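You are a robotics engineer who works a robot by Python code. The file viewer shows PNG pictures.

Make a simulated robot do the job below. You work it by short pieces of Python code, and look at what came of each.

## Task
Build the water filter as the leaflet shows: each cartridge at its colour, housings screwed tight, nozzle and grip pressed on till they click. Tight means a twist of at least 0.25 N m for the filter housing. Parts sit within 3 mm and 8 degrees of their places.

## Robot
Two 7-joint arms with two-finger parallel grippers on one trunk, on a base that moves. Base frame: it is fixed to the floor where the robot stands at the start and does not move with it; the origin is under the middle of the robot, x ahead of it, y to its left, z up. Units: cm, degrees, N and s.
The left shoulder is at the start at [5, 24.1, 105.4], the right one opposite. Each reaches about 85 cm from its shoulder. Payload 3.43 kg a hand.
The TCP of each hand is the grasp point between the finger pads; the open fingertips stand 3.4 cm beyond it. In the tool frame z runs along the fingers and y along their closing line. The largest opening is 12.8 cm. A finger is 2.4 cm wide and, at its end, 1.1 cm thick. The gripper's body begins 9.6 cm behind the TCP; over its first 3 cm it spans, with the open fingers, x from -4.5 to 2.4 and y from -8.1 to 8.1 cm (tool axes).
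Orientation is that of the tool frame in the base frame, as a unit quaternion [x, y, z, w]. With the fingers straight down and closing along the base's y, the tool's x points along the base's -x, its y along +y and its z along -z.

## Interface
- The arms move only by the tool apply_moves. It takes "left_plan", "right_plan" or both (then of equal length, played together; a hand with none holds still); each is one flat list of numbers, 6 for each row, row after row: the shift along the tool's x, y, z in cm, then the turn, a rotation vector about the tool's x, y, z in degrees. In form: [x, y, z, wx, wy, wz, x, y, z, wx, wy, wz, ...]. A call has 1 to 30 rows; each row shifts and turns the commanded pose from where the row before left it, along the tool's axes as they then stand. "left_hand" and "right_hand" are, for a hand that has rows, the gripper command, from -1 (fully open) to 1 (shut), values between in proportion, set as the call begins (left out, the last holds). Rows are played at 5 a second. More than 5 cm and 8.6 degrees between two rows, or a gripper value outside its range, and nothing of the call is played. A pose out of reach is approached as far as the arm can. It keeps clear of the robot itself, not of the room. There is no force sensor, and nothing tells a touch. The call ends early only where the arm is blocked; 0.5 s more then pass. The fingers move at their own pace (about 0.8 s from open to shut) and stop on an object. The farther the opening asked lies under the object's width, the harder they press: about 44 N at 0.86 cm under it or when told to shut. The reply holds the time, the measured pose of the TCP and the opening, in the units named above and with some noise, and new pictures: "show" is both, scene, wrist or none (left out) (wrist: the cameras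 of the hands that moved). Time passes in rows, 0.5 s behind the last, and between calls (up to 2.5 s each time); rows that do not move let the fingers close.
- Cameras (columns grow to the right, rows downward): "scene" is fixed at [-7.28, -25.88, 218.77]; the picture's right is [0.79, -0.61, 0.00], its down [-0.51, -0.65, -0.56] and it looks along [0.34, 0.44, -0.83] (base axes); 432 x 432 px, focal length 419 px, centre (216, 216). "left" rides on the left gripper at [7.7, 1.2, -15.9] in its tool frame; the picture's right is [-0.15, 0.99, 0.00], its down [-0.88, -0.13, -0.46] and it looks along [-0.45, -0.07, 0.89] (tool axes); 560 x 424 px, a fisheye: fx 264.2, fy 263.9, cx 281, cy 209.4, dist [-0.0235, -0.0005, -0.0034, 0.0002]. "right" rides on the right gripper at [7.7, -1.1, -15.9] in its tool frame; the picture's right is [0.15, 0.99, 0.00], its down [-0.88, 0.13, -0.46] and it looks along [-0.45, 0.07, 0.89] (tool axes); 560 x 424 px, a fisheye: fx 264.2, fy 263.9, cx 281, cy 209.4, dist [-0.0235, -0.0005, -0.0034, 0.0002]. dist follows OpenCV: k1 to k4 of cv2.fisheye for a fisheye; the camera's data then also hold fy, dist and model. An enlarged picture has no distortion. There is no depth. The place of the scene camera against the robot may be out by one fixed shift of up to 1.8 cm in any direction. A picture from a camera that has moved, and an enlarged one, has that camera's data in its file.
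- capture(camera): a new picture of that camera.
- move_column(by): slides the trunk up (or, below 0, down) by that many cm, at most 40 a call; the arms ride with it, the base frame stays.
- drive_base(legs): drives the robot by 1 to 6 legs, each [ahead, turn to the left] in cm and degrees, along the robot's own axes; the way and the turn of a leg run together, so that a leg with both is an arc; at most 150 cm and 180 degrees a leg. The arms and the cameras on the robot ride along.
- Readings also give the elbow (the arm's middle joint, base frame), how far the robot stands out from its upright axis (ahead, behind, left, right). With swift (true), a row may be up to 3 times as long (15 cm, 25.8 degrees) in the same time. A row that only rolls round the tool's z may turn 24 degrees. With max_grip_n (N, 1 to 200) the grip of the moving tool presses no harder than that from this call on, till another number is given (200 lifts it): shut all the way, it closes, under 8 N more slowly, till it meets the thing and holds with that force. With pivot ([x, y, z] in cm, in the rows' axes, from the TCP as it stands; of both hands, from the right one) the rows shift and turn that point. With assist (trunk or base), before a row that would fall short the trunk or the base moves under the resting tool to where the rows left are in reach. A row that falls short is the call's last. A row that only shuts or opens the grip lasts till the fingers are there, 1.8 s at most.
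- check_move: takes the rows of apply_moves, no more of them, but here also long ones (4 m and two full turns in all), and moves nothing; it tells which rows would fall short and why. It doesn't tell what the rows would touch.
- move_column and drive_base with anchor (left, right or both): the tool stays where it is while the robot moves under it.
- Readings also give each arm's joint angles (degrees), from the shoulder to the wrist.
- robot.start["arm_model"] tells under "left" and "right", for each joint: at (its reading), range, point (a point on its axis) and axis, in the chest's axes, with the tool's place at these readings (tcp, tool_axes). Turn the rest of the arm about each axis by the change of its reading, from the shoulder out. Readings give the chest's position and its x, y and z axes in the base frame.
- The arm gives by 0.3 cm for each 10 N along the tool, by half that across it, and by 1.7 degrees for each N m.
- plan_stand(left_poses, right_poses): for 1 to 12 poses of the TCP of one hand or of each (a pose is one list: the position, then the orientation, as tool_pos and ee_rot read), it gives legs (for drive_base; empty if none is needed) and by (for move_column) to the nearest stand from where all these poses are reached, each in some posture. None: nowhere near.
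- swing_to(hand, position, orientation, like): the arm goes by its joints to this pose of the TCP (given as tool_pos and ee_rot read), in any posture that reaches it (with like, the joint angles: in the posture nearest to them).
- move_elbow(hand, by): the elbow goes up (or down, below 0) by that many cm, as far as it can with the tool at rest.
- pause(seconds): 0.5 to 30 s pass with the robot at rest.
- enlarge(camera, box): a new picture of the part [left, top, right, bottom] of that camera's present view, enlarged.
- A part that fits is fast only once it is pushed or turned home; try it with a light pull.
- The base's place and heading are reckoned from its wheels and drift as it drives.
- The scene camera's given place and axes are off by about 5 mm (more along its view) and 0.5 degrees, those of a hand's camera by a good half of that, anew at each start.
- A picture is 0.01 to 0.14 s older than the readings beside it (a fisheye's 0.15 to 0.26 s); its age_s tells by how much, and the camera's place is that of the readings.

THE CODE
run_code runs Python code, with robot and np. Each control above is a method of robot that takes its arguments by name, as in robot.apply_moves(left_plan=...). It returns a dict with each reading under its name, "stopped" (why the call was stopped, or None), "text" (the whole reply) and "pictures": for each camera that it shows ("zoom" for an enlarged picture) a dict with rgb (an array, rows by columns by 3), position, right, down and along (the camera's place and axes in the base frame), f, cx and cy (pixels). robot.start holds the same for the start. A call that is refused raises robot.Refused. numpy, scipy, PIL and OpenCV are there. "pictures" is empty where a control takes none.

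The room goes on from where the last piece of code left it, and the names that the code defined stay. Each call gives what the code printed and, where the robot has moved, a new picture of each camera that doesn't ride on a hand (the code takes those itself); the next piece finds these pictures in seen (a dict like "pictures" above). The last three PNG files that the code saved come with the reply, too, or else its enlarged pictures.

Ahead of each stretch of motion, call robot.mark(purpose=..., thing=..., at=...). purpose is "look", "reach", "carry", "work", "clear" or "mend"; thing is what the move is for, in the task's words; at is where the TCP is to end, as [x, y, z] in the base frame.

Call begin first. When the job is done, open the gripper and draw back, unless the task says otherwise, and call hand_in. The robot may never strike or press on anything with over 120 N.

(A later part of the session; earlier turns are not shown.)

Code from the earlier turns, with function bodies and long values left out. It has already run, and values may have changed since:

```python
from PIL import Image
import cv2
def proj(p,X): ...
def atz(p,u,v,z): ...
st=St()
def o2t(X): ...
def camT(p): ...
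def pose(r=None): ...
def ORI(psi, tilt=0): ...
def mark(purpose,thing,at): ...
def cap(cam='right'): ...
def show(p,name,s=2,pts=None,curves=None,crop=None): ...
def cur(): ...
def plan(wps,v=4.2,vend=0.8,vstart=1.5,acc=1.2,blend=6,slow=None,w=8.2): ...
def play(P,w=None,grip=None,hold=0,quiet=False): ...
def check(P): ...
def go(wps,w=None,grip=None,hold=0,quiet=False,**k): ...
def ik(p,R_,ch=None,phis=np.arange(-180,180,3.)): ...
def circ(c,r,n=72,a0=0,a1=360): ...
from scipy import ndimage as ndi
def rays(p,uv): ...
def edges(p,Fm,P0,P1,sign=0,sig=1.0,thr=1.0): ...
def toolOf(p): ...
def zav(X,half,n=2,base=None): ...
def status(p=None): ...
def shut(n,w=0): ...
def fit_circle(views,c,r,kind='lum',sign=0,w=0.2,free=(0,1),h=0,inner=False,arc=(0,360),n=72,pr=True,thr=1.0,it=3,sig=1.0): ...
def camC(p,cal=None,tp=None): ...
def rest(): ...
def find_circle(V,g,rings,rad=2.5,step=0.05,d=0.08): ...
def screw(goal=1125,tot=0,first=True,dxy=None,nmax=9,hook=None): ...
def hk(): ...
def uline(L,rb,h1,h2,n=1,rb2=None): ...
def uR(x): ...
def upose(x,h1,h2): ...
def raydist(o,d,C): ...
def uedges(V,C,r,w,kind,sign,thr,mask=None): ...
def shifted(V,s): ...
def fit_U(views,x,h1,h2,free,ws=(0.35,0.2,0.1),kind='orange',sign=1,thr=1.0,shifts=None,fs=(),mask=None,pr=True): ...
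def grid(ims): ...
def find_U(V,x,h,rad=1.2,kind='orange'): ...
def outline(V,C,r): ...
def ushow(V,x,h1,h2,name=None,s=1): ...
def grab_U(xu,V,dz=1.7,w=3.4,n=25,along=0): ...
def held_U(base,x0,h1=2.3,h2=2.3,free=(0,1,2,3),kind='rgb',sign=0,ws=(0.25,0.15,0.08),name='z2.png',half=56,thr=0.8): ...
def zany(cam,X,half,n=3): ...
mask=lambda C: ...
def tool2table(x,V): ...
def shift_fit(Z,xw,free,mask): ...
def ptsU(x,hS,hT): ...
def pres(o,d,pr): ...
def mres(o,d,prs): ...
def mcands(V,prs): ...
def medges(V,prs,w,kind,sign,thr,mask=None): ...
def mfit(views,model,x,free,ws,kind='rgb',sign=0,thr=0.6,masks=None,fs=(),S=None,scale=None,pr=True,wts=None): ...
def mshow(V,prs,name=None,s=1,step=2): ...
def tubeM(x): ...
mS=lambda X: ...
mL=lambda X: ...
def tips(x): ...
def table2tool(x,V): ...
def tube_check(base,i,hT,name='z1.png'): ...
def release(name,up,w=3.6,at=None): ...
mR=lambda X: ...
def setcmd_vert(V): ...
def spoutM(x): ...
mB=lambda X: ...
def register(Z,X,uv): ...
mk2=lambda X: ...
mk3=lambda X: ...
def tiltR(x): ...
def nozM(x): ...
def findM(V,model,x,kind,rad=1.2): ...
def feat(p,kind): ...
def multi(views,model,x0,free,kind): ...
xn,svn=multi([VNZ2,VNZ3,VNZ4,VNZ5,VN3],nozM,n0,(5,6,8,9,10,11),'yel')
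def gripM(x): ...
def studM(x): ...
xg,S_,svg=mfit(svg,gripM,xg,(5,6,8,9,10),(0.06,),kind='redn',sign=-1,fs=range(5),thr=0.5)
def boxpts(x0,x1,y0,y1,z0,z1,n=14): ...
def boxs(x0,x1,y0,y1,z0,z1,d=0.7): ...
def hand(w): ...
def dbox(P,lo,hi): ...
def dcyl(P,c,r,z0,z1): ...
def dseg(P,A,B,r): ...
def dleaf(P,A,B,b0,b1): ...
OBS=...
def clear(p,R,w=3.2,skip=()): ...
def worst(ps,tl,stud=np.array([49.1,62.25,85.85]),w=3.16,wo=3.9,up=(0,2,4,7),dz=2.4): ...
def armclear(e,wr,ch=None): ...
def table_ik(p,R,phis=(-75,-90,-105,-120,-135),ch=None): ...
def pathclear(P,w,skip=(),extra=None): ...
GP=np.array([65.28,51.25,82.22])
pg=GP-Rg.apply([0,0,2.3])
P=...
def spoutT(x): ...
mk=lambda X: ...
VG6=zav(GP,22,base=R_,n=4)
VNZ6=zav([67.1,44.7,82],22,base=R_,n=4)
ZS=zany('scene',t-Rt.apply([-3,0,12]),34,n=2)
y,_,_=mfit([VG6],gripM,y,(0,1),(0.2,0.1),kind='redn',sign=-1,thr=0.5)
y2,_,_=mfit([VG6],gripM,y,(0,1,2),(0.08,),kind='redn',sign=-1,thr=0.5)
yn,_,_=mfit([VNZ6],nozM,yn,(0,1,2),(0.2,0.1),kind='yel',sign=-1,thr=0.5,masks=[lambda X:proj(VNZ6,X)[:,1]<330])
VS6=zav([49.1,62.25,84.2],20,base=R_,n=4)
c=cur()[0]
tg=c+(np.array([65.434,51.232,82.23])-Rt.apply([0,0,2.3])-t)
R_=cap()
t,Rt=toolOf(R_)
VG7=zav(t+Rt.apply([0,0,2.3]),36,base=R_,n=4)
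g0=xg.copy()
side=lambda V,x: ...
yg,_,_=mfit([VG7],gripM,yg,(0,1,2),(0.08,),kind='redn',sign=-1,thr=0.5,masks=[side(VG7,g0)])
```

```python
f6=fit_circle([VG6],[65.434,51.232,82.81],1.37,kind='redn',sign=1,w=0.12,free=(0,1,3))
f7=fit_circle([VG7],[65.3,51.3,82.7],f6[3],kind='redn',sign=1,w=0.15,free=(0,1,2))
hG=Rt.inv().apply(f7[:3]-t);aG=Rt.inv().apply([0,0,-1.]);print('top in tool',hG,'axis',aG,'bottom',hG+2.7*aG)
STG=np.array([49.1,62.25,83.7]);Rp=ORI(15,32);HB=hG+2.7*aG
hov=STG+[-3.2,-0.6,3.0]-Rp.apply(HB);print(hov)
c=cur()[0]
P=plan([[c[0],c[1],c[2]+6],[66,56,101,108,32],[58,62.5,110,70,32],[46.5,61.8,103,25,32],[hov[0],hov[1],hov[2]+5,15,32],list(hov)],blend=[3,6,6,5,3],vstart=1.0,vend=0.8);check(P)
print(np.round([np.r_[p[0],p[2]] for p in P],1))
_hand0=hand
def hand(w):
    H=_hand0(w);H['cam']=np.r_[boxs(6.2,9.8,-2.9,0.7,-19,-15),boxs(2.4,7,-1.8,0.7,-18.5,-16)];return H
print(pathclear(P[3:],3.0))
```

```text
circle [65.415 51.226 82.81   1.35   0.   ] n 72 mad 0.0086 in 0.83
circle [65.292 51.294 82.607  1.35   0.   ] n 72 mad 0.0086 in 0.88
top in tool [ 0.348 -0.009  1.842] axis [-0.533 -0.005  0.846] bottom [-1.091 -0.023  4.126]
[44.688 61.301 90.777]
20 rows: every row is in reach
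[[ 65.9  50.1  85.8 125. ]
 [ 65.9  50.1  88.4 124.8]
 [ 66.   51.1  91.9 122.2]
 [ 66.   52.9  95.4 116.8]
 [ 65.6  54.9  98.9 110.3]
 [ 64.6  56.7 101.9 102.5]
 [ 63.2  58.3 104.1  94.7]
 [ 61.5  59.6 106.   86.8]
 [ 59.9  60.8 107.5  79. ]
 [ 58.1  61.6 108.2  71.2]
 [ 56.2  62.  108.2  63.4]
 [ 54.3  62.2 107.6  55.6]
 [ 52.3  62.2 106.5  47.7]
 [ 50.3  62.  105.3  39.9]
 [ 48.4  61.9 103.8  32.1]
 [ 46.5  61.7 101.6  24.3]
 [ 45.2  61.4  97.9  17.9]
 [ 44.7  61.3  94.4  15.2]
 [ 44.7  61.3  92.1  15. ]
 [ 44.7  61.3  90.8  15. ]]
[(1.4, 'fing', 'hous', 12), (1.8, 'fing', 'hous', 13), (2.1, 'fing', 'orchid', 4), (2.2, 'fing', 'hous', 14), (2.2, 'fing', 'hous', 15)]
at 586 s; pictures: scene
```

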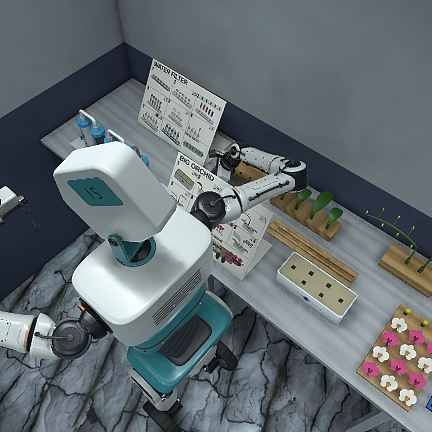

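```python
def fastclear(P,w,held=None,skip=('base',)):
    H=hand(w);Hp=np.concatenate([H[k][::3] for k in H]+([held] if held is not None else []));out=[]
    for p,R,_ in P:
        X=R.apply(Hp)+p;out.append(min(OBS[k](X).min() for k in OBS if k not in skip))
    return np.array(out)
def armpath(P,ph=-95):
    o=[]
    for p,R,_ in P:
        s=[x for x in ik(p,R,phis=np.array([ph],float)) if x[1][0]>30]
        o.append((armclear(s[0][2],p-R.apply([0,0,23.6]))[0],round(s[0][3])) if s else (None,None))
    return o
hov=STG+[-4.0,-0.7,2.3]-Rp.apply(HB);print(hov)
heldG=np.concatenate([circ([0,0,0],1.6,12)+HB*s+hG*(1-s) for s in(0,1)])
for wp in ([[c[0],c[1],c[2]+6],[68,54,103,112,32],[60,60,113.5,75,32],[43,61.3,107,22,32],[hov[0]-1,hov[1],hov[2]+5,15,32],list(hov)],
           [[c[0],c[1],c[2]+6],[68.5,55,104,108,32],[59,61,114,62,32],[41.5,61.3,108,18,32],[hov[0]-2,hov[1],hov[2]+5,15,32],list(hov)]):
    P=plan(wp,blend=[3,7,7,6,3],vstart=1.0,vend=0.8);print(len(P),np.round(fastclear(P,3.0,heldG),1));print(armpath(P))
check(P);print(np.round([np.r_[p[0],p[2]] for p in P],1))
```

```text
[43.888 61.201 90.077]
21 [2.8 4.8 6.2 5.4 6.  5.6 4.3 3.6 4.2 4.1 4.2 4.2 4.9 4.  3.8 4.2 3.5 3.4 3.3 3.  2.9]
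[(4.9, 15), (6.1, 23), (7.9, 32), (9.6, 33), (11.1, 34), (12.4, 34), (13.3, 31), (14.0, 27), (14.4, 24), (14.6, 21), (None, None), (14.6, 1), (14.4, 16), (14.3, 14), (14.2, 8), (12.6, 4), (10.4, 5), (8.1, 7), (6.2, 9), (4.8, 12), (4.1, 13)]
22 [2.7 4.7 6.3 5.4 6.  6.4 5.2 4.1 4.3 5.  4.8 4.9 4.9 4.5 3.8 3.7 3.9 4.2 4.2 3.7 3.1 2.9]
[(4.8, 15), (6.1, 23), (7.8, 32), (9.5, 34), (10.9, 34), (12.1, 35), (13.0, 32), (13.7, 28), (14.1, 25), (14.5, 23), (None, None), (None, None), (14.9, 19), (14.8, 15), (14.8, 8), (14.0, 3), (12.2, 1), (10.0, 4), (7.9, 7), (6.0, 9), (4.7, 12), (4.1, 13)]
22 rows: every row is in reach
[[ 65.9  50.1  85.8 125. ]
 [ 66.   50.1  88.5 124.8]
 [ 66.3  50.8  92.2 122.5]
 [ 67.   52.2  96.  117.9]
 [ 67.5  53.5  99.8 112.6]
 [ 67.1  55.1 103.4 105. ]
 [ 66.   56.3 106.   97. ]
 [ 64.6  57.5 108.1  89. ]
 [ 62.9  58.5 109.8  81.1]
 [ 61.1  59.4 111.2  73.1]
 [ 59.   60.2 112.1  65.1]
 [ 56.6  60.7 112.5  57.1]
 [ 53.8  61.1 112.1  49.1]
 [ 50.7  61.1 111.2  41.1]
 [ 47.5  61.2 110.1  33.2]
 [ 44.4  61.2 108.5  25.2]
 [ 42.1  61.3 105.2  18.6]
 [ 41.7  61.2 101.2  16.4]
 [ 41.9  61.2  97.1  15.5]
 [ 42.5  61.2  93.6  15. ]
 [ 43.4  61.2  91.3  15. ]
 [ 43.9  61.2  90.1  15. ]]
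at 586 s; pictures: scene
```

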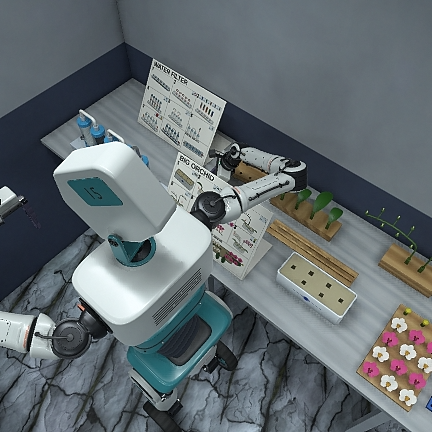

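```python
mark('carry','grip',STG-Rp.apply(HB))
P=plan([[c[0],c[1],c[2]+6],[68.5,55,104,108,32],[59,61,114,62,32],[41.5,61.3,108,18,32],[41.9,61.2,98,15,32]],blend=[3,7,7,6],vstart=1.0,vend=1.8)
print(np.round(fastclear(P,3.0,heldG),1));check(P);play(P)
t,Rt=pose();print(armclear(o2t(st.r['right_elbow']),t-Rt.apply([0,0,23.6])))
show(camC(cap()),'z1.png',2,pts=[STG])
```

```text
[2.8 4.8 6.2 5.4 6.1 6.3 5.1 4.  4.5 5.  4.8 5.1 5.1 4.1 3.7 3.8 4.2 4.1 4.1]
19 rows: every row is in reach
t 590.6 stop None | tcp [42.048 61.214 97.87 ] psi 15.29 zaxis(deg) [29.608  8.102] w 3.0 | q [105.5, 40.9, -116.3, 115.5, -103.7, 98.0, 147.5] elbow [ 55.777  46.501 127.43 ] | base [12.791 18.216] 90.0 chest [ 12.803  17.938 121.73 ]
   rows 19 err [ 0.148  0.014 -0.13 ] [ 0.11  -0.379  0.294]
(14.0, 'elbow', 'orchid')
at 591 s; pictures: scene, z1.png
```

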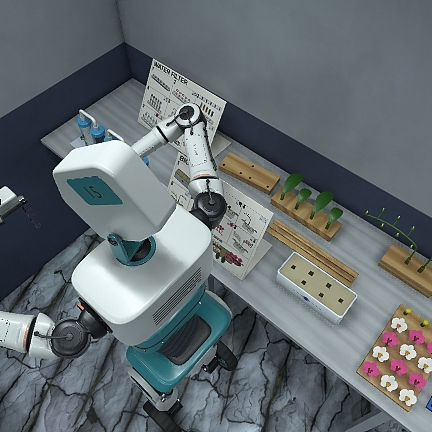

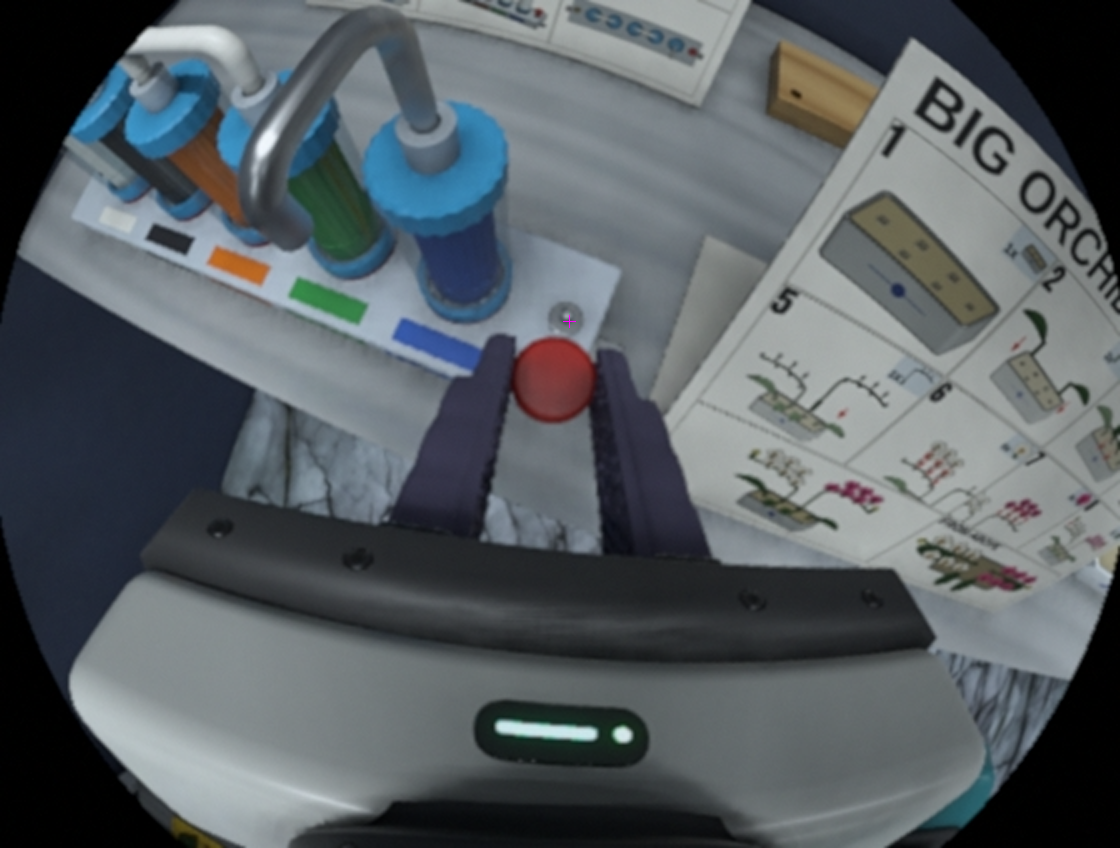

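```python
go([[42.3,61.2,94],list(hov)],blend=3,vend=0.8,vstart=1.8);rest()
R_=cap();status(R_);t,Rt=toolOf(R_);print(armclear(o2t(st.r['right_elbow']),t-Rt.apply([0,0,23.6])))
VA_=zav(t+Rt.apply([1.6,0,3.5]),44,base=R_,n=4);VSt=zav(STG+[0,0,0.6],16,base=R_,n=5)
ZL=zany('left',STG+[-2,0,2],14,n=4)
Image.fromarray(np.hstack([show(VA_,None,1),show(VSt,None,1,pts=[STG,STG+[0,0,1.2]]),show(ZL,None,1)])).save('z1.png')
```

```text
t 591.8 stop None | tcp [44.091 61.155 89.89 ] psi 15.38 zaxis(deg) [29.586  8.24 ] w 3.0 | q [98.4, 41.3, -122.7, 112.8, -112.7, 90.1, 149.6] elbow [ 56.403  47.226 123.88 ] | base [12.791 18.216] 90.0 chest [ 12.72   17.935 121.26 ]
   rows 4 err [ 0.203 -0.046 -0.187] [ 0.188 -0.377  0.431]
camtool [43.973 61.284 89.889] -cmd [ 0.086  0.083 -0.188] [ 0.156 -0.361  0.229]  read-cmd [ 0.213 -0.048 -0.237] [ 0.188 -0.377  0.431]
(10.0, 'wrist', 'spout')
at 592 s; pictures: scene, z1.png
```

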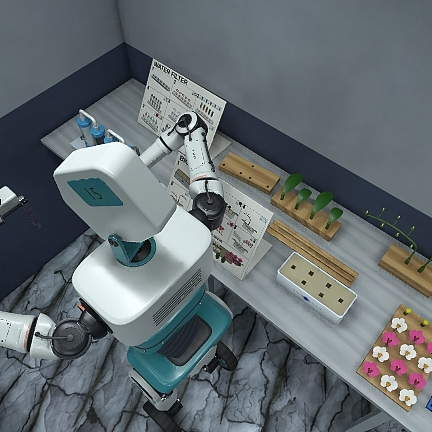

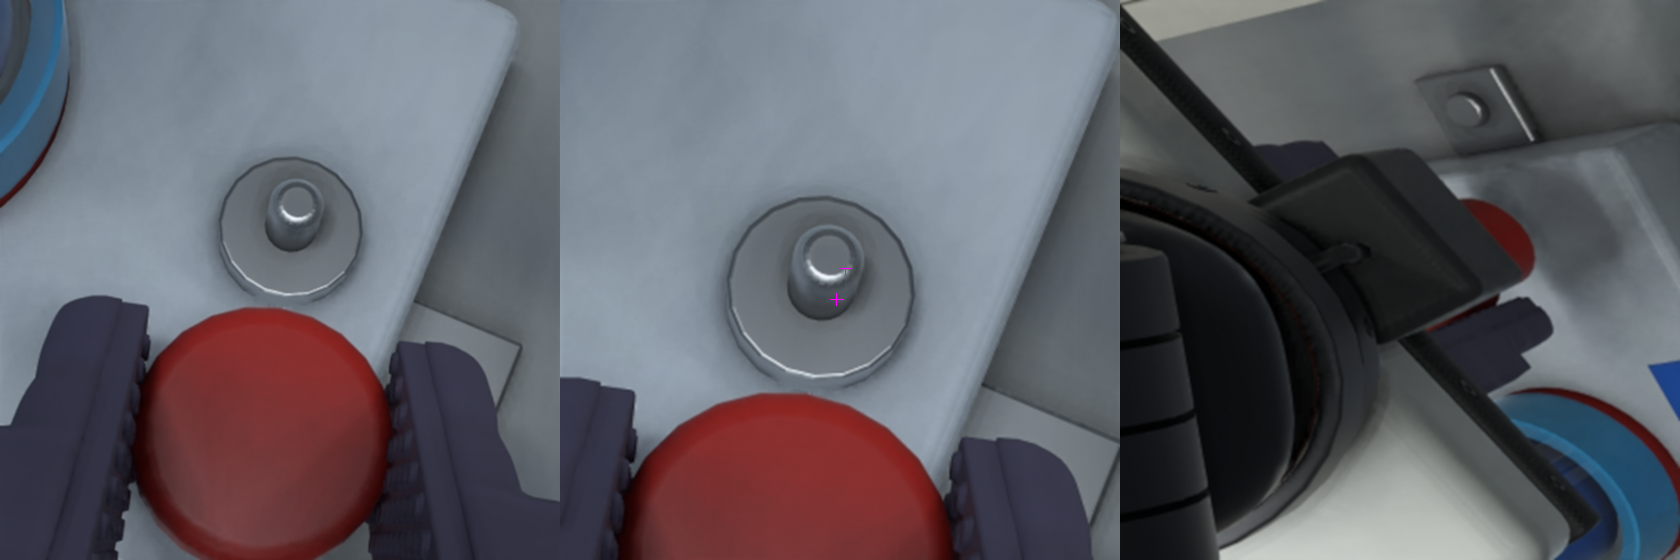

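```python
def find_stud(V,g,pr=True):
    cc=find_circle(V,g,[(0,1.06,(0,340))],rad=0.7,step=0.03,d=0.04);tw=V['position']-cc;az=np.degrees(np.arctan2(tw[1],tw[0]))
    c1=fit_circle([V],cc,1.09,kind='lum',sign=1,w=0.06,arc=(az+80,az+280),free=(0,1,3),pr=pr)
    c2=fit_circle([V],c1[:3]+[0,0,1.19],0.243,kind='lum',sign=-1,w=0.06,arc=(az+90,az+270),free=(0,1),pr=pr)
    c3=fit_circle([V],c1[:3]+[0,0,1.0],0.39,kind='lum',sign=1,w=0.06,arc=(az+90,az+270),free=(0,1,3),pr=pr);return c1,c2,c3
c1,c2,c3=find_stud(VSt,STG)
VG8=zav(t+Rt.apply([0,0,2.3]),36,base=R_,n=4)
out=[]
for V_ in(VG7,VG8):
    t_,R__=V_['tp'];top=t_+R__.apply(hG);ps=np.degrees(np.arctan2(*R__.apply([1,0,0])[1::-1]))
    k=fit_circle([V_],top-[0,0,0.22],1.59,kind='redn',sign=-1,w=0.1,arc=(ps-55,ps+55),free=(0,1));k2=fit_circle([V_],top-[0,0,1.15],1.59,kind='rgb',w=0.06,arc=(ps+130,ps+230),free=(0,1),thr=0.5)
    print(R__.inv().apply(k[:3]-t_),R__.inv().apply(k2[:3]-t_),'axis',R__.apply(aG),k[:2]-top[:2],k2[:2]-top[:2])
bot=t+Rt.apply(HB);print('stud-bottom',c1[:3]-bot,c2[:3]-bot)
Image.fromarray(np.hstack([show(VSt,None,1,curves=[circ(c1[:3],c1[3],40),circ(c2[:3],0.243,16)]),show(VG8,None,1,curves=[circ(k[:3],1.59,40),circ(k2[:3],1.59,40)])])).save('z1.png')
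```

```text
circle [49.151 62.463 83.7    1.096  0.   ] n 72 mad 0.0031 in 1.0
circle [49.142 62.466 84.89   0.243  0.   ] n 72 mad 0.0037 in 0.99
circle [49.214 62.468 84.7    0.312  0.   ] n 72 mad 0.0025 in 0.88
circle [65.305 51.306 82.387  1.59   0.   ] n 72 mad 0.0034 in 1.0
circle [65.32  51.301 81.457  1.59   0.   ] n 72 mad 0.0044 in 1.0
[0.233 0.008 2.029] [-0.273  0.012  2.81 ] axis [-0. -0. -1.] [0.013 0.012] [0.028 0.007]
circle [45.188 61.606 88.301  1.59   0.   ] n 72 mad 0.0034 in 1.0
circle [45.192 61.621 87.371  1.59   0.   ] n 72 mad 0.005 in 0.92
[0.21  0.011 2.015] [-0.282 -0.002  2.804] axis [ 0.001  0.007 -1.   ] [-0.017 -0.025] [-0.014 -0.01 ]
stud-bottom [ 3.941  0.813 -2.121] [ 3.932  0.817 -0.931]
at 592 s; pictures: z1.png
```

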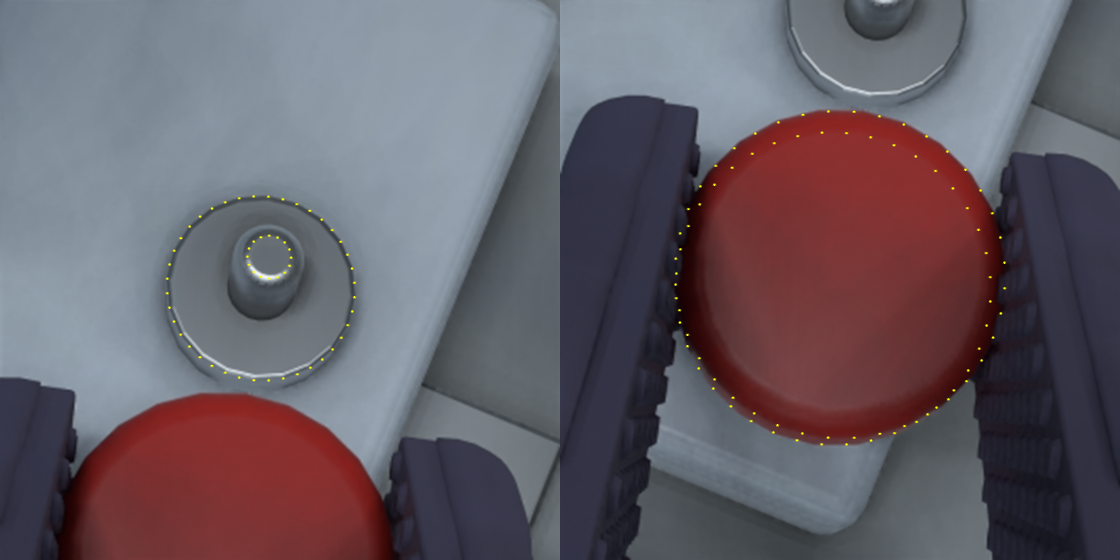

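```python
CR=np.array([53.2,61.0,83.05]);VC0=zav(CR,24,base=R_,n=5);STm=np.r_[(c1[:2]+c2[:2])/2,83.7]
def rect(V,cen,half=1.6,res=0.02):
    g=np.arange(-half,half,res);A,B=np.meshgrid(g,g);X=np.c_[A.ravel()+cen[0],B.ravel()+cen[1],np.full(A.size,cen[2])];uv=proj(V,X).astype(np.float32)-0.5
    return cv2.remap(feat(V,'lum'),uv[:,0].reshape(A.shape),uv[:,1].reshape(A.shape),cv2.INTER_LINEAR,borderMode=cv2.BORDER_REPLICATE)
def pshift(V0,V1,cen,half=1.6,res=0.02):
    gm=lambda I:np.hypot(*np.gradient(ndi.gaussian_filter(np.log(I+10),1.5))).astype(np.float32)
    I0=rect(V0,cen,half-0.5,res);I1=rect(V1,cen,half,res);m=cv2.matchTemplate(gm(I1),gm(I0),cv2.TM_CCOEFF_NORMED);j,i=np.unravel_index(np.argmax(m),m.shape)
    return np.array([i*res-0.5,j*res-0.5]),m.max(),I0,I1
c=cur()[0];tg=c+[3.955,0.835,-0.45]
P=plan([list(tg)],v=2.5,vend=0.6,vstart=1.0);print(pathclear(P[-1:],3.0));play(P);rest()
R_=cap();t,Rt=toolOf(R_);VC1_=zav(CR,24,base=R_,n=5)
d,q,I0,I1=pshift(VC0,VC1_,CR);bot=t+Rt.apply(HB)+[-0.015,-0.02,0];print('shift',d,q,'stud-bottom',STm+np.r_[d,0]-bot)
VA_=zav(t+Rt.apply([1.0,0,3.0]),60,base=R_,n=2)
Image.fromarray(np.hstack([show(VA_,None,1),show(VC0,None,1,pts=[CR]),show(VC1_,None,1,pts=[CR+np.r_[d,0]])])).save('z1.png')
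```

```text
[(1.0, 'fing', 'hous', 0), (2.6, 'body', 'spout', 0)]
t 593.3 stop None | tcp [47.983 61.95  89.53 ] psi 15.29 zaxis(deg) [29.608  8.102] w 3.0 | q [98.8, 46.9, -124.2, 111.3, -115.6, 87.5, 143.8] elbow [ 58.534  45.094 123.81 ] | base [12.791 18.216] 90.0 chest [ 12.723  17.945 121.26 ]
   rows 3 err [ 0.14  -0.086 -0.097] [ 0.11  -0.379  0.294]
shift [0.44 0.06] 0.6615151 stud-bottom [ 0.424  0.002 -1.793]
at 594 s; pictures: scene, z1.png
```

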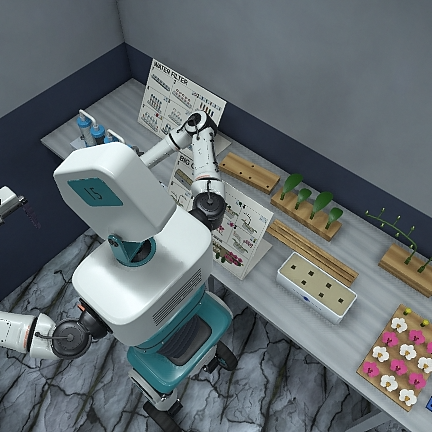

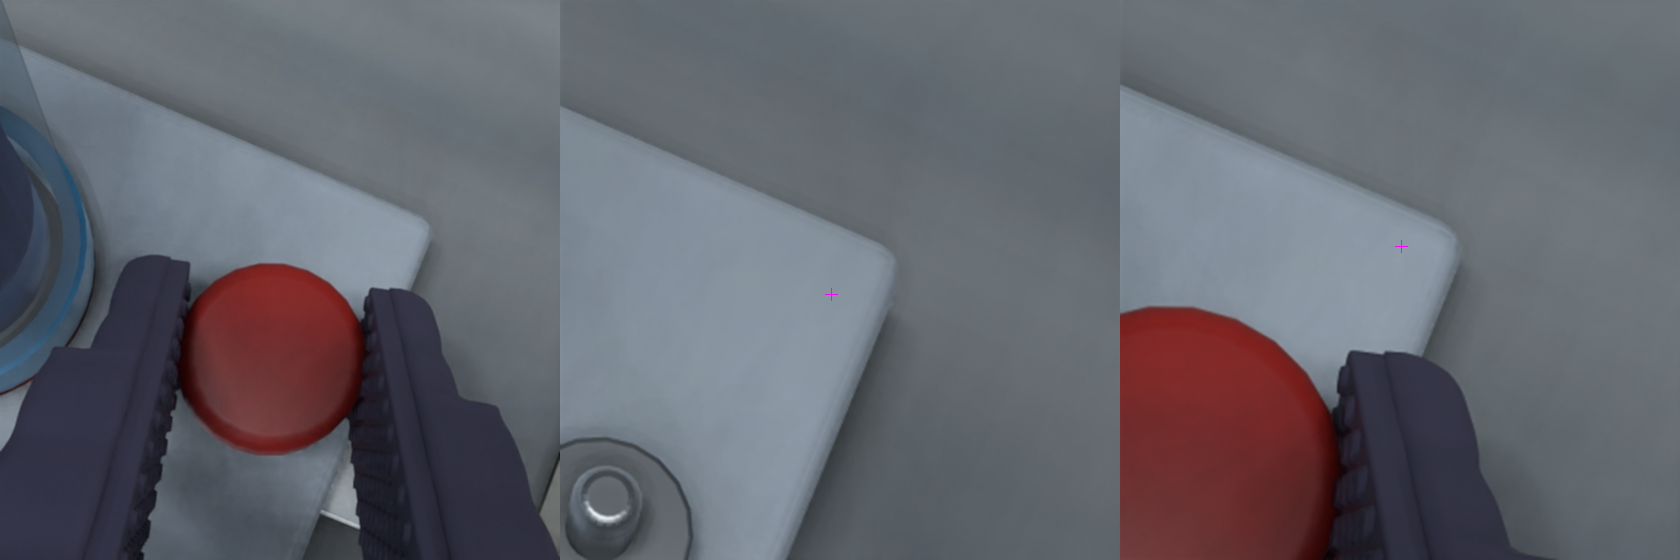

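```python
def edge_val(V,P0,P1,ax,z=82.95):
    e=edges(V,feat(V,'lum'),P0,P1,-1,sig=1.5,thr=0.4);d=rays(V,e[:,:2]);X=V['position']+d*((z-V['position'][2])/d[:,2])[:,None];return np.median(X[:,ax]),X[:,ax].std(),len(X)
res=[]
for V_ in(VC0,VC1_):
    bs=np.linspace(61.2,63.5,20);as_=np.linspace(52.4,53.2,12)
    ea=edge_val(V_,np.c_[0*bs+53.3,bs,0*bs+82.95],np.c_[0*bs+54.4,bs,0*bs+82.95],0);eb=edge_val(V_,np.c_[as_,0*as_+60.9,0*as_+82.95],np.c_[as_,0*as_+59.9,0*as_+82.95],1);print(ea,eb);res.append([ea[0],eb[0]])
d=np.diff(res,axis=0)[0];print(d,'stud-bottom',STm+np.r_[d,0]-bot)
```

```text
(np.float64(54.0804670337739), np.float64(0.0029478364239564846), 20) (np.float64(60.28632715920624), np.float64(0.001330715104566239), 12)
(np.float64(54.14694653309782), np.float64(0.0028669167139493833), 20) (np.float64(60.34237216679995), np.float64(0.1347491775216798), 12)
[0.066 0.056] stud-bottom [ 0.05  -0.002 -1.793]
at 594 s; pictures: none, as the robot has not moved
```

```python
def zrel():
    R=cap();t,Rt=toolOf(R);m=pose()[0];c=cur()[0];return (t+m)/2-c,R
e0,_=zrel();print('free err',e0)
c=cur()[0];SEAT=c+[0.05,0,-1.79];mark('work','grip',SEAT)
go([[SEAT[0],SEAT[1],c[2]-0.3],list(SEAT+[0.04,0.01,-0.2])],v=0.5,vend=0.3,vstart=0.35,acc=0.2,blend=0.15);rest()
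e1,R_=zrel();t,Rt=toolOf(R_);print('deflection',e1-e0,'bottom',t+Rt.apply(HB))
def knob_in_tool(R_):
    t,Rt=toolOf(R_);V_=zav(t+Rt.apply([0,0,2.3]),40,base=R_,n=3);top=t+Rt.apply(hG);ps=st.psi
    k=fit_circle([V_],top-[0,0,0.22],1.59,kind='redn',sign=-1,w=0.3,arc=(ps-55,ps+55),free=(0,1),pr=False);print('knob in tool',Rt.inv().apply(k[:3]-t));return V_
V_=knob_in_tool(R_);ZL=zany('left',STG+[-1,0,1.5],14,n=3)
Image.fromarray(np.hstack([show(V_,None,1),show(ZL,None,1)])).save('z1.png')
```

```text
free err [ 0.112  0.022 -0.072]
t 595.0 stop None | tcp [48.138 61.958 87.71 ] psi 15.34 zaxis(deg) [29.708  7.992] w 3.0 | q [93.3, 46.9, -121.4, 109.3, -118.9, 87.6, 143.8] elbow [ 58.627  45.146 121.98 ] | base [12.791 18.216] 90.0 chest [ 12.812  17.885 121.58 ]
   rows 5 err [ 0.205 -0.088  0.073] [ 0.003 -0.492  0.256]
deflection [0.027 0.001 0.132] bottom [49.246 62.518 83.617]
knob in tool [0.21  0.016 2.015]
at 595 s; pictures: scene, z1.png
```

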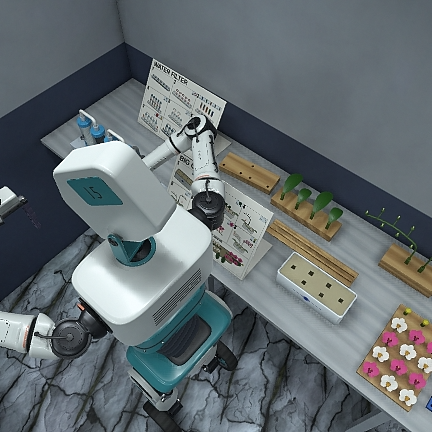

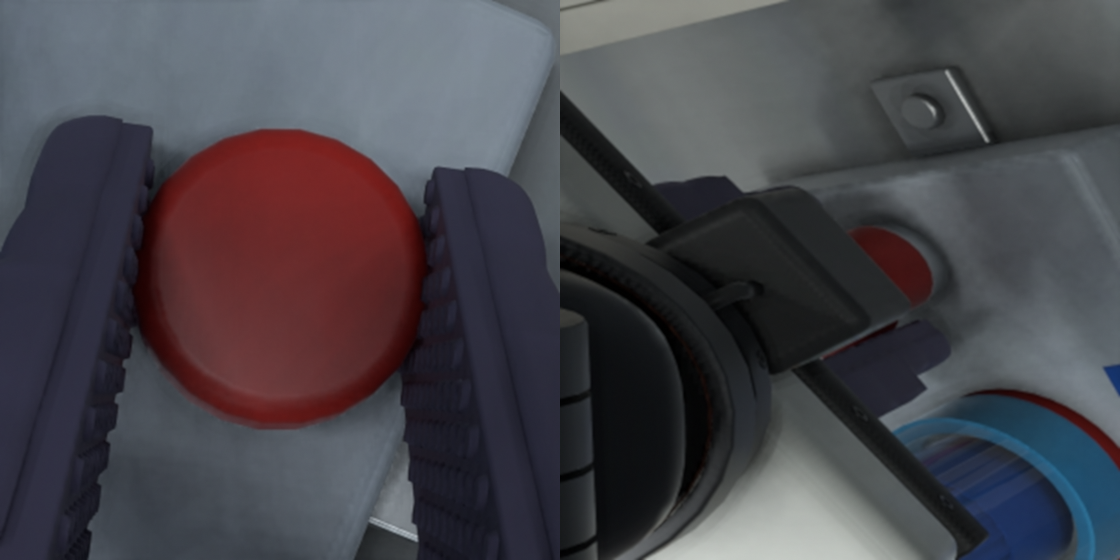

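```python
BOXG=None
def lefts(X,half=5,n=8,box=None):
    if box is None:
        p=camT(cap('left'));u,v=proj(p,X);box=[int(round(u-half)),int(round(v-half)),int(round(u+half)),int(round(v+half))]
    ps=[robot.enlarge(camera='left',box=box)['pictures']['zoom'] for _ in range(n)]
    q=dict(ps[0]);q['rgb']=np.mean([p['rgb'] for p in ps],0).round().astype(np.uint8);return camT(q),box
def bright(V,g=2.0): return np.clip(V['rgb'].astype(float)*g,0,255).astype(np.uint8)
Xn=atz(ZL,915-560,270,83.7);LA,BOXG=lefts(Xn)
go([list(SEAT+[0.27,0.07,-1.1])],v=0.4,vend=0.3,vstart=0.3,acc=0.2);rest()
e2,R_=zrel();t,Rt=toolOf(R_);print('deflection',e2-e0,'bottom',t+Rt.apply(HB));V_=knob_in_tool(R_);LB,_=lefts(Xn,box=BOXG)
Image.fromarray(np.hstack([bright(LA),bright(LB),show(V_,None,1)])).save('z1.png')
```

```text
t 596.2 stop None | tcp [48.12  61.972 87.69 ] psi 15.41 zaxis(deg) [30.199  8.   ] w 3.0 | q [92.9, 46.4, -121.3, 108.6, -119.1, 87.9, 143.8] elbow [ 58.433  45.576 121.91 ] | base [12.789 18.207] 90.0 chest [ 12.613  17.671 121.63 ]
   rows 3 err [-0.043 -0.134  0.953] [ 0.018 -1.074  0.244]
deflection [-0.304 -0.087  1.04 ] bottom [49.124 62.478 83.668]
knob in tool [0.22  0.017 2.021]
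at 597 s; pictures: scene, z1.png
```

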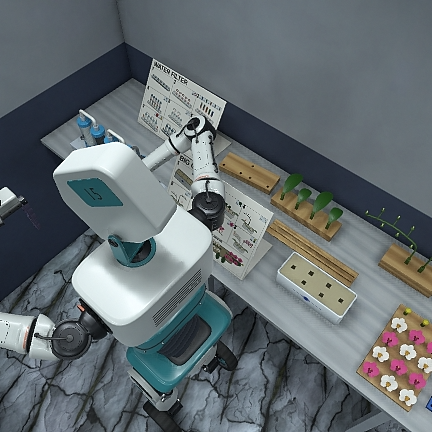

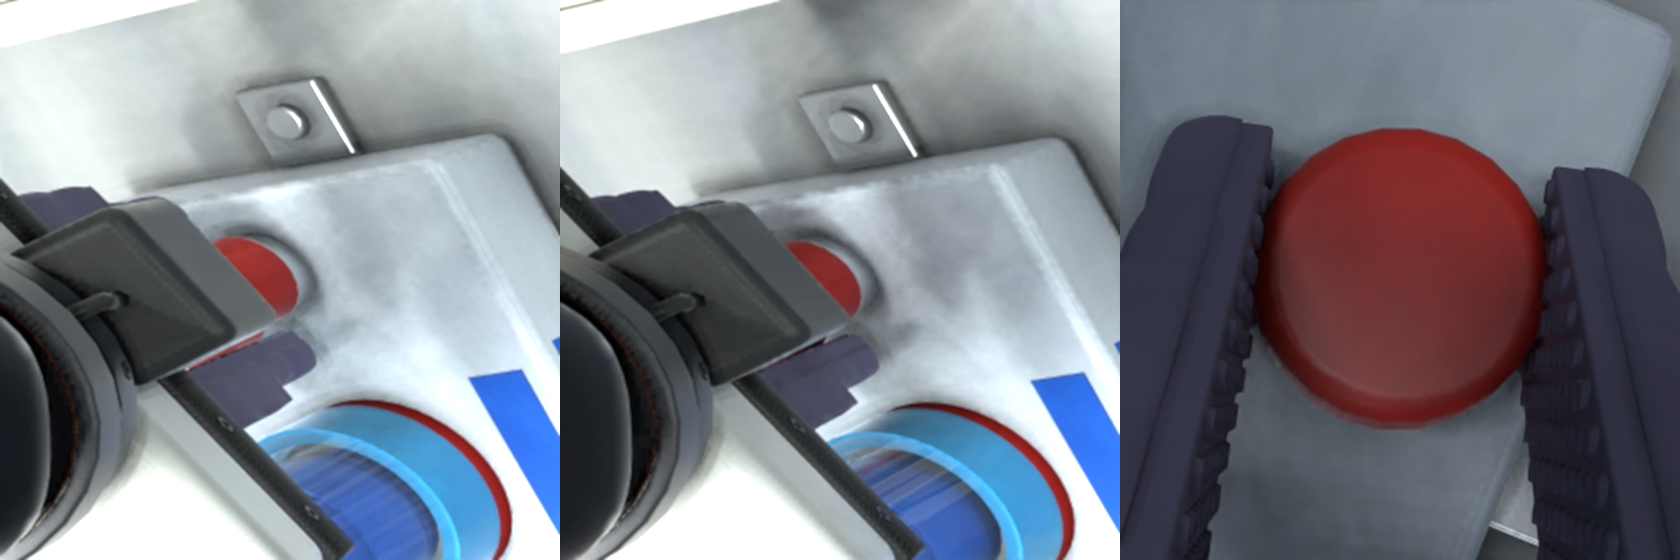

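```python
go([list(SEAT+[-0.05,-0.01,0.22])],v=0.6,vend=0.3,vstart=0.5,acc=0.2);rest()
e3,R_=zrel();t,Rt=toolOf(R_);print('deflection',e3-e0,'bottom',t+Rt.apply(HB));V_=knob_in_tool(R_);LC,_=lefts(Xn,box=BOXG)
def crop(V,u=270,v=275,h=70): return cv2.resize(bright(V)[v-h:v+h,u-h:u+h],(560,560),interpolation=cv2.INTER_CUBIC)
Image.fromarray(np.hstack([crop(LA),crop(LB),crop(LC)])).save('z1.png')
```

```text
t 597.6 stop None | tcp [48.14  61.968 87.7  ] psi 15.42 zaxis(deg) [29.926  7.895] w 3.0 | q [93.2, 46.9, -121.1, 109.5, -119.0, 88.1, 143.9] elbow [ 58.725  44.982 121.82 ] | base [12.803 18.224] 90.0 chest [ 12.889  17.96  121.68 ]
   rows 3 err [ 0.297 -0.059 -0.357] [-0.101 -0.747  0.236]
deflection [ 0.105 -0.04  -0.36 ] bottom [49.208 62.404 83.473]
knob in tool [0.213 0.013 2.016]
at 598 s; pictures: scene, z1.png
```

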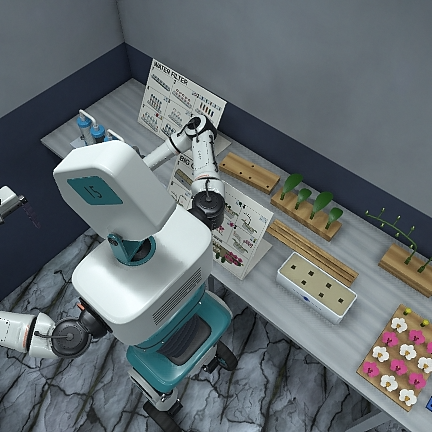

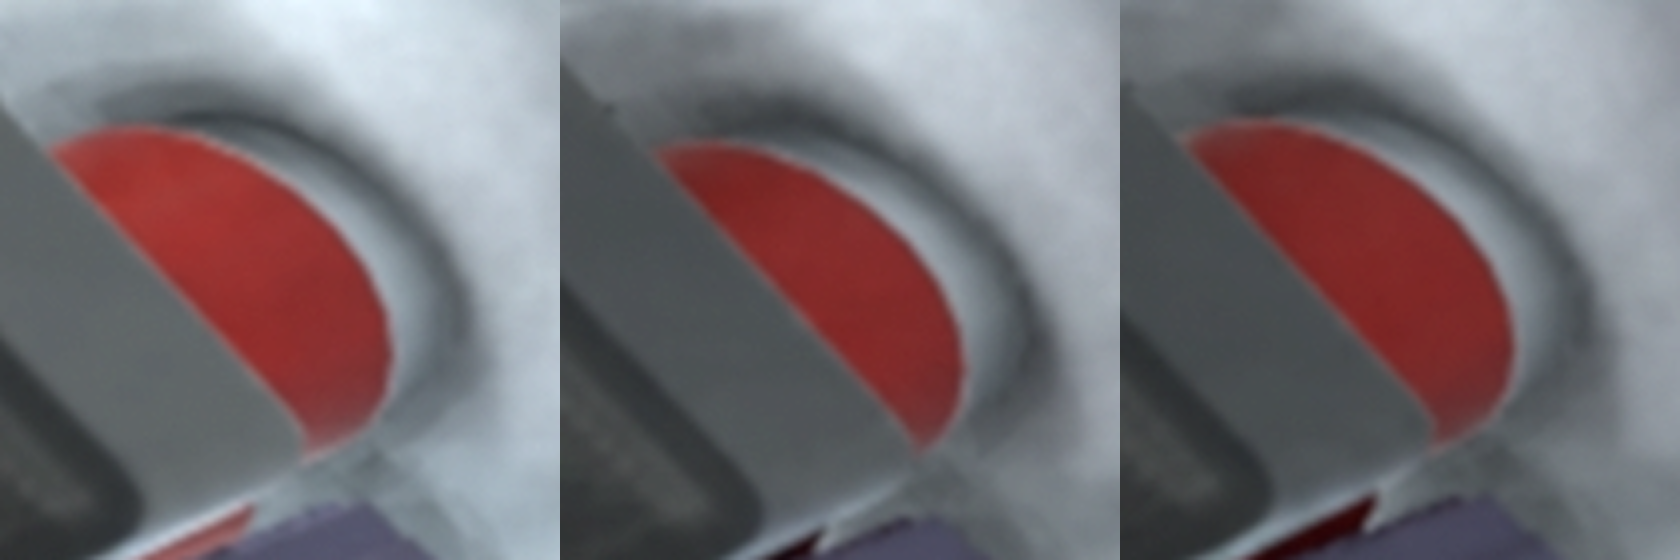

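```python
Lc=camT(cap('left'));show(Lc,'z1.png',2,curves=[np.array([[a,126,0] for a in np.linspace(-50,40,40)]),np.array([[a,126,101.7] for a in np.linspace(-80,94,60)])])
STN=np.array([48.75,109.9,83.7])
for ps,tl in((90,-10),(70,-12),(55,-12),(50,-14),(40,-14)): print(ps,tl,worst(ps,tl,stud=STN+[0,0,1.0],w=2.36,wo=3.3,up=(0,4),dz=2.95)[:4])
NP=np.array([67.25,44.7,81.1]);Rn=ORI(55,-12);pn=NP-Rn.apply([0,0,2.95]);print(pn,clear(pn,Rn,4)[:3]);table_ik(pn,Rn,phis=(-90,-105,-120))
c=cur()[0];ax=cur()[1].apply([0,0,-1])
wp=[list(c+ax*5)+[15,32],[42.5,61.2,98,15,30],[43,61.2,109,18,20],[59,60.5,113.5,35,5],[68.5,52,105,50,-7],[pn[0],pn[1],pn[2]+12,55,-12],[pn[0],pn[1],pn[2]+6.5,55,-12]]
P=plan(wp,blend=[3,4,6,7,7,3],vstart=1.0,vend=1.0);print(np.round(fastclear(P,3.9),1));print(armpath(P));check(P);print(np.round([np.r_[p[0],p[2]] for p in P],1))
```

```text
90 -10 [(1.7, 'box', 'hous', 0), (2.6, 'cam', 'wall', 0), (2.6, 'cam', 'wall', 4), (2.9, 'fing', 'hous', 4)]
70 -12 [(1.7, 'box', 'hous', 0), (1.8, 'cam', 'wall', 0), (1.8, 'cam', 'wall', 4), (2.4, 'fing', 'hous', 4)]
55 -12 [(1.4, 'box', 'hous', 0), (1.6, 'fing', 'hous', 0), (1.8, 'fing', 'hous', 4), (2.8, 'cam', 'wall', 4)]
50 -14 [(1.4, 'fing', 'hous', 0), (1.7, 'fing', 'hous', 4), (1.8, 'box', 'hous', 0), (2.9, 'cam', 'wall', 4)]
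40 -14 [(1.0, 'fing', 'hous', 0), (1.5, 'fing', 'hous', 4), (1.7, 'box', 'hous', 0), (3.8, 'body', 'hous', 4)]
[67.602 45.202 83.986] [(2.5, 'fing', 'orchid'), (7.4, 'cam', 'leaflet'), (7.4, 'flange', 'orchid')]
    -105.0 [ 122.   96. -145.   93.  -88.   76.   32.] elbow [ 68.  22. 119.] margin 2 (7.4, 'wrist', 'orchid')
[0.8 1.4 2.4 3.3 3.7 3.8 3.8 4.3 3.8 3.  4.1 3.8 5.2 6.5 6.7 4.9 4.8 5.1 5.3]
[(4.0, 15), (5.2, 13), (6.9, 10), (9.1, 8), (11.6, 8), (14.1, 9), (15.4, 11), (15.7, 15), (15.8, 17), (15.8, 15), (15.4, 4), (None, None), (None, None), (None, None), (12.4, 19), (11.3, 20), (10.2, 22), (9.3, 25), (8.8, 24)]
19 rows: every row is in reach
[[ 47.1  61.8  89.3  15. ]
 [ 45.8  61.5  91.6  15. ]
 [ 44.1  61.3  94.8  15. ]
 [ 42.8  61.2  98.6  15.3]
 [ 42.7  61.2 102.6  16.3]
 [ 43.4  61.2 106.5  17.8]
 [ 46.   61.1 109.4  21.1]
 [ 49.7  60.9 110.9  25.2]
 [ 53.6  60.7 111.9  29.3]
 [ 57.5  59.9 112.2  33.8]
 [ 61.   58.3 111.2  38.4]
 [ 63.8  56.2 109.2  42.5]
 [ 66.   54.  106.9  46.3]
 [ 67.6  51.5 104.1  49.7]
 [ 68.1  49.  101.1  52.2]
 [ 67.8  46.6  97.9  53.9]
 [ 67.6  45.3  94.5  54.9]
 [ 67.6  45.2  92.   55. ]
 [ 67.6  45.2  90.5  55. ]]
at 598 s; pictures: scene, z1.png
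```

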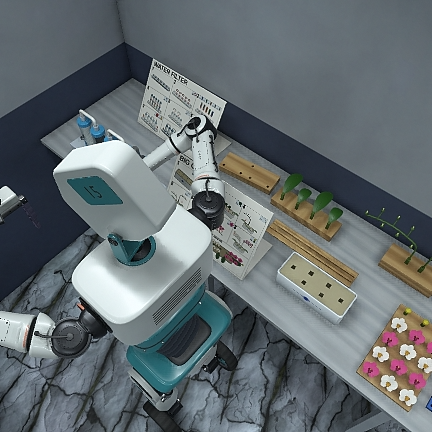

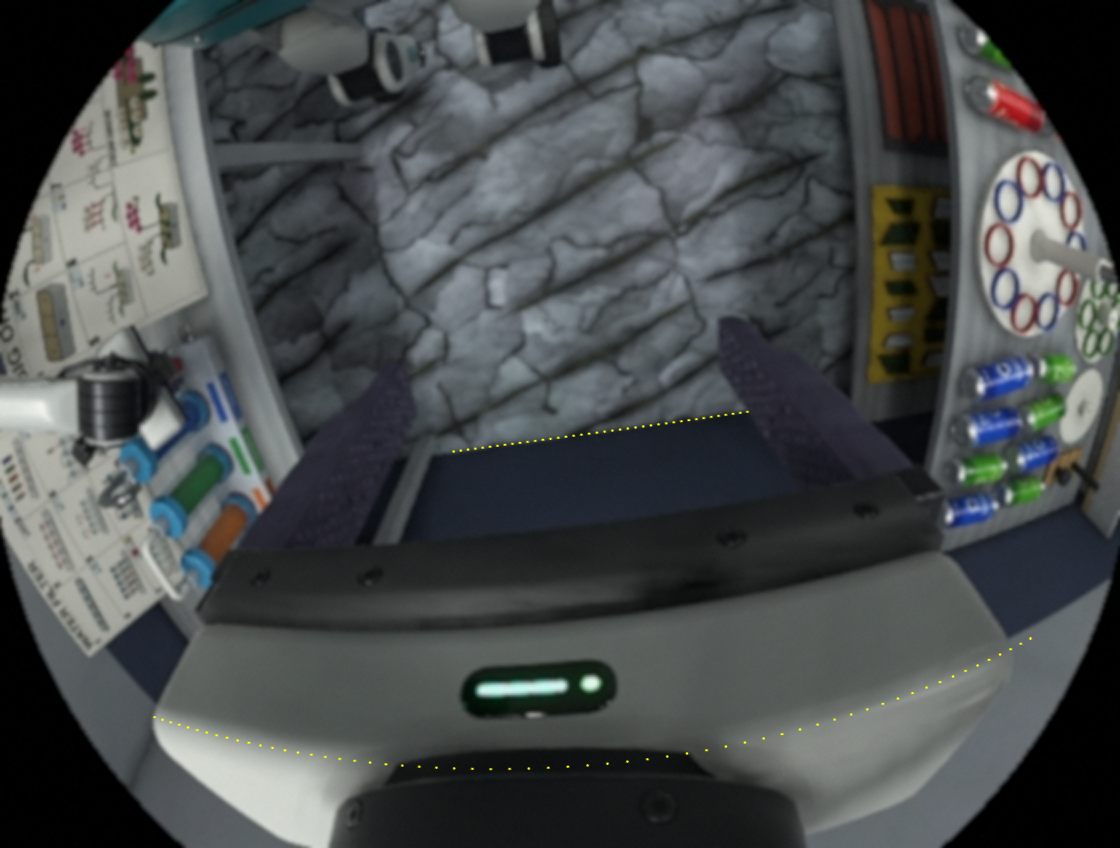

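```python
mark('clear','grip',[42.5,61.2,98]);c=cur();play([(SEAT+[0,0,-0.08],c[1],st.psi)],w=3.9)
if st.r['right_gripper_width']<3.7: rest()
Rn=ORI(50,-13);pn=NP-Rn.apply([0,0,2.95]);c=cur()[0]
wp=[list(c+ax*5)+[15,32],[42.3,61.2,98,15,30],[42.6,61.0,109.5,18,20],[59,60.5,114,33,5],[68.5,52,105,46,-7],[pn[0],pn[1],pn[2]+12,50,-13],[pn[0],pn[1],pn[2]+6.5,50,-13]]
P=plan(wp,blend=[3,4,6,7,7,3],vstart=1.0,vend=1.0);print(np.round(fastclear(P,3.9),1));check(P);check(P+[(pn,Rn,50)])
mark('reach','nozzle',pn);play(P);rest()
R_=cap();t,Rt=toolOf(R_);print(armclear(o2t(st.r['right_elbow']),t-Rt.apply([0,0,23.6])))
VNZ7=zav(NP+[0,0,0.7],20,base=R_,n=4);show(camC(R_),'z1.png',2)
LD,_=lefts(STG+[0,0,1.3],half=8);Image.fromarray(np.hstack([show(VNZ7,None,1),bright(LD,1.5)])).save('z2.png')
```

```text
t 599.7 stop None | tcp [47.978 62.023 87.45 ] psi 15.04 zaxis(deg) [29.507  8.402] w 3.91 | q [92.9, 47.3, -121.1, 109.5, -119.5, 87.4, 144.1] elbow [ 58.502  45.132 121.51 ] | base [12.791 18.216] 90.0 chest [ 12.8    17.877 121.57 ]
   rows 1 err [ 0.085 -0.013 -0.307] [ 0.469 -0.26   0.286]
[0.8 1.4 2.5 3.4 3.9 3.9 3.9 4.4 4.3 3.3 4.  3.9 5.3 6.5 7.1 5.4 5.4 5.7 6. ]
19 rows: every row is in reach
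20 rows: every row is in reach
t 604.4 stop None | tcp [67.748 45.192 90.28 ] psi 49.83 zaxis(deg) [-7.992 -9.721] w 3.91 | q [104.3, 98.9, -116.8, 95.8, -86.0, 87.8, 36.7] elbow [ 67.804  20.035 119.7  ] | base [12.791 18.216] 90.0 chest [ 12.678  17.975 121.48 ]
   rows 19 err [ 0.071 -0.017 -0.194] [ 0.138 -0.323 -0.131]
(8.9, 'upper', 'orchid')
at 605 s; pictures: scene, z1.png, z2.png
```

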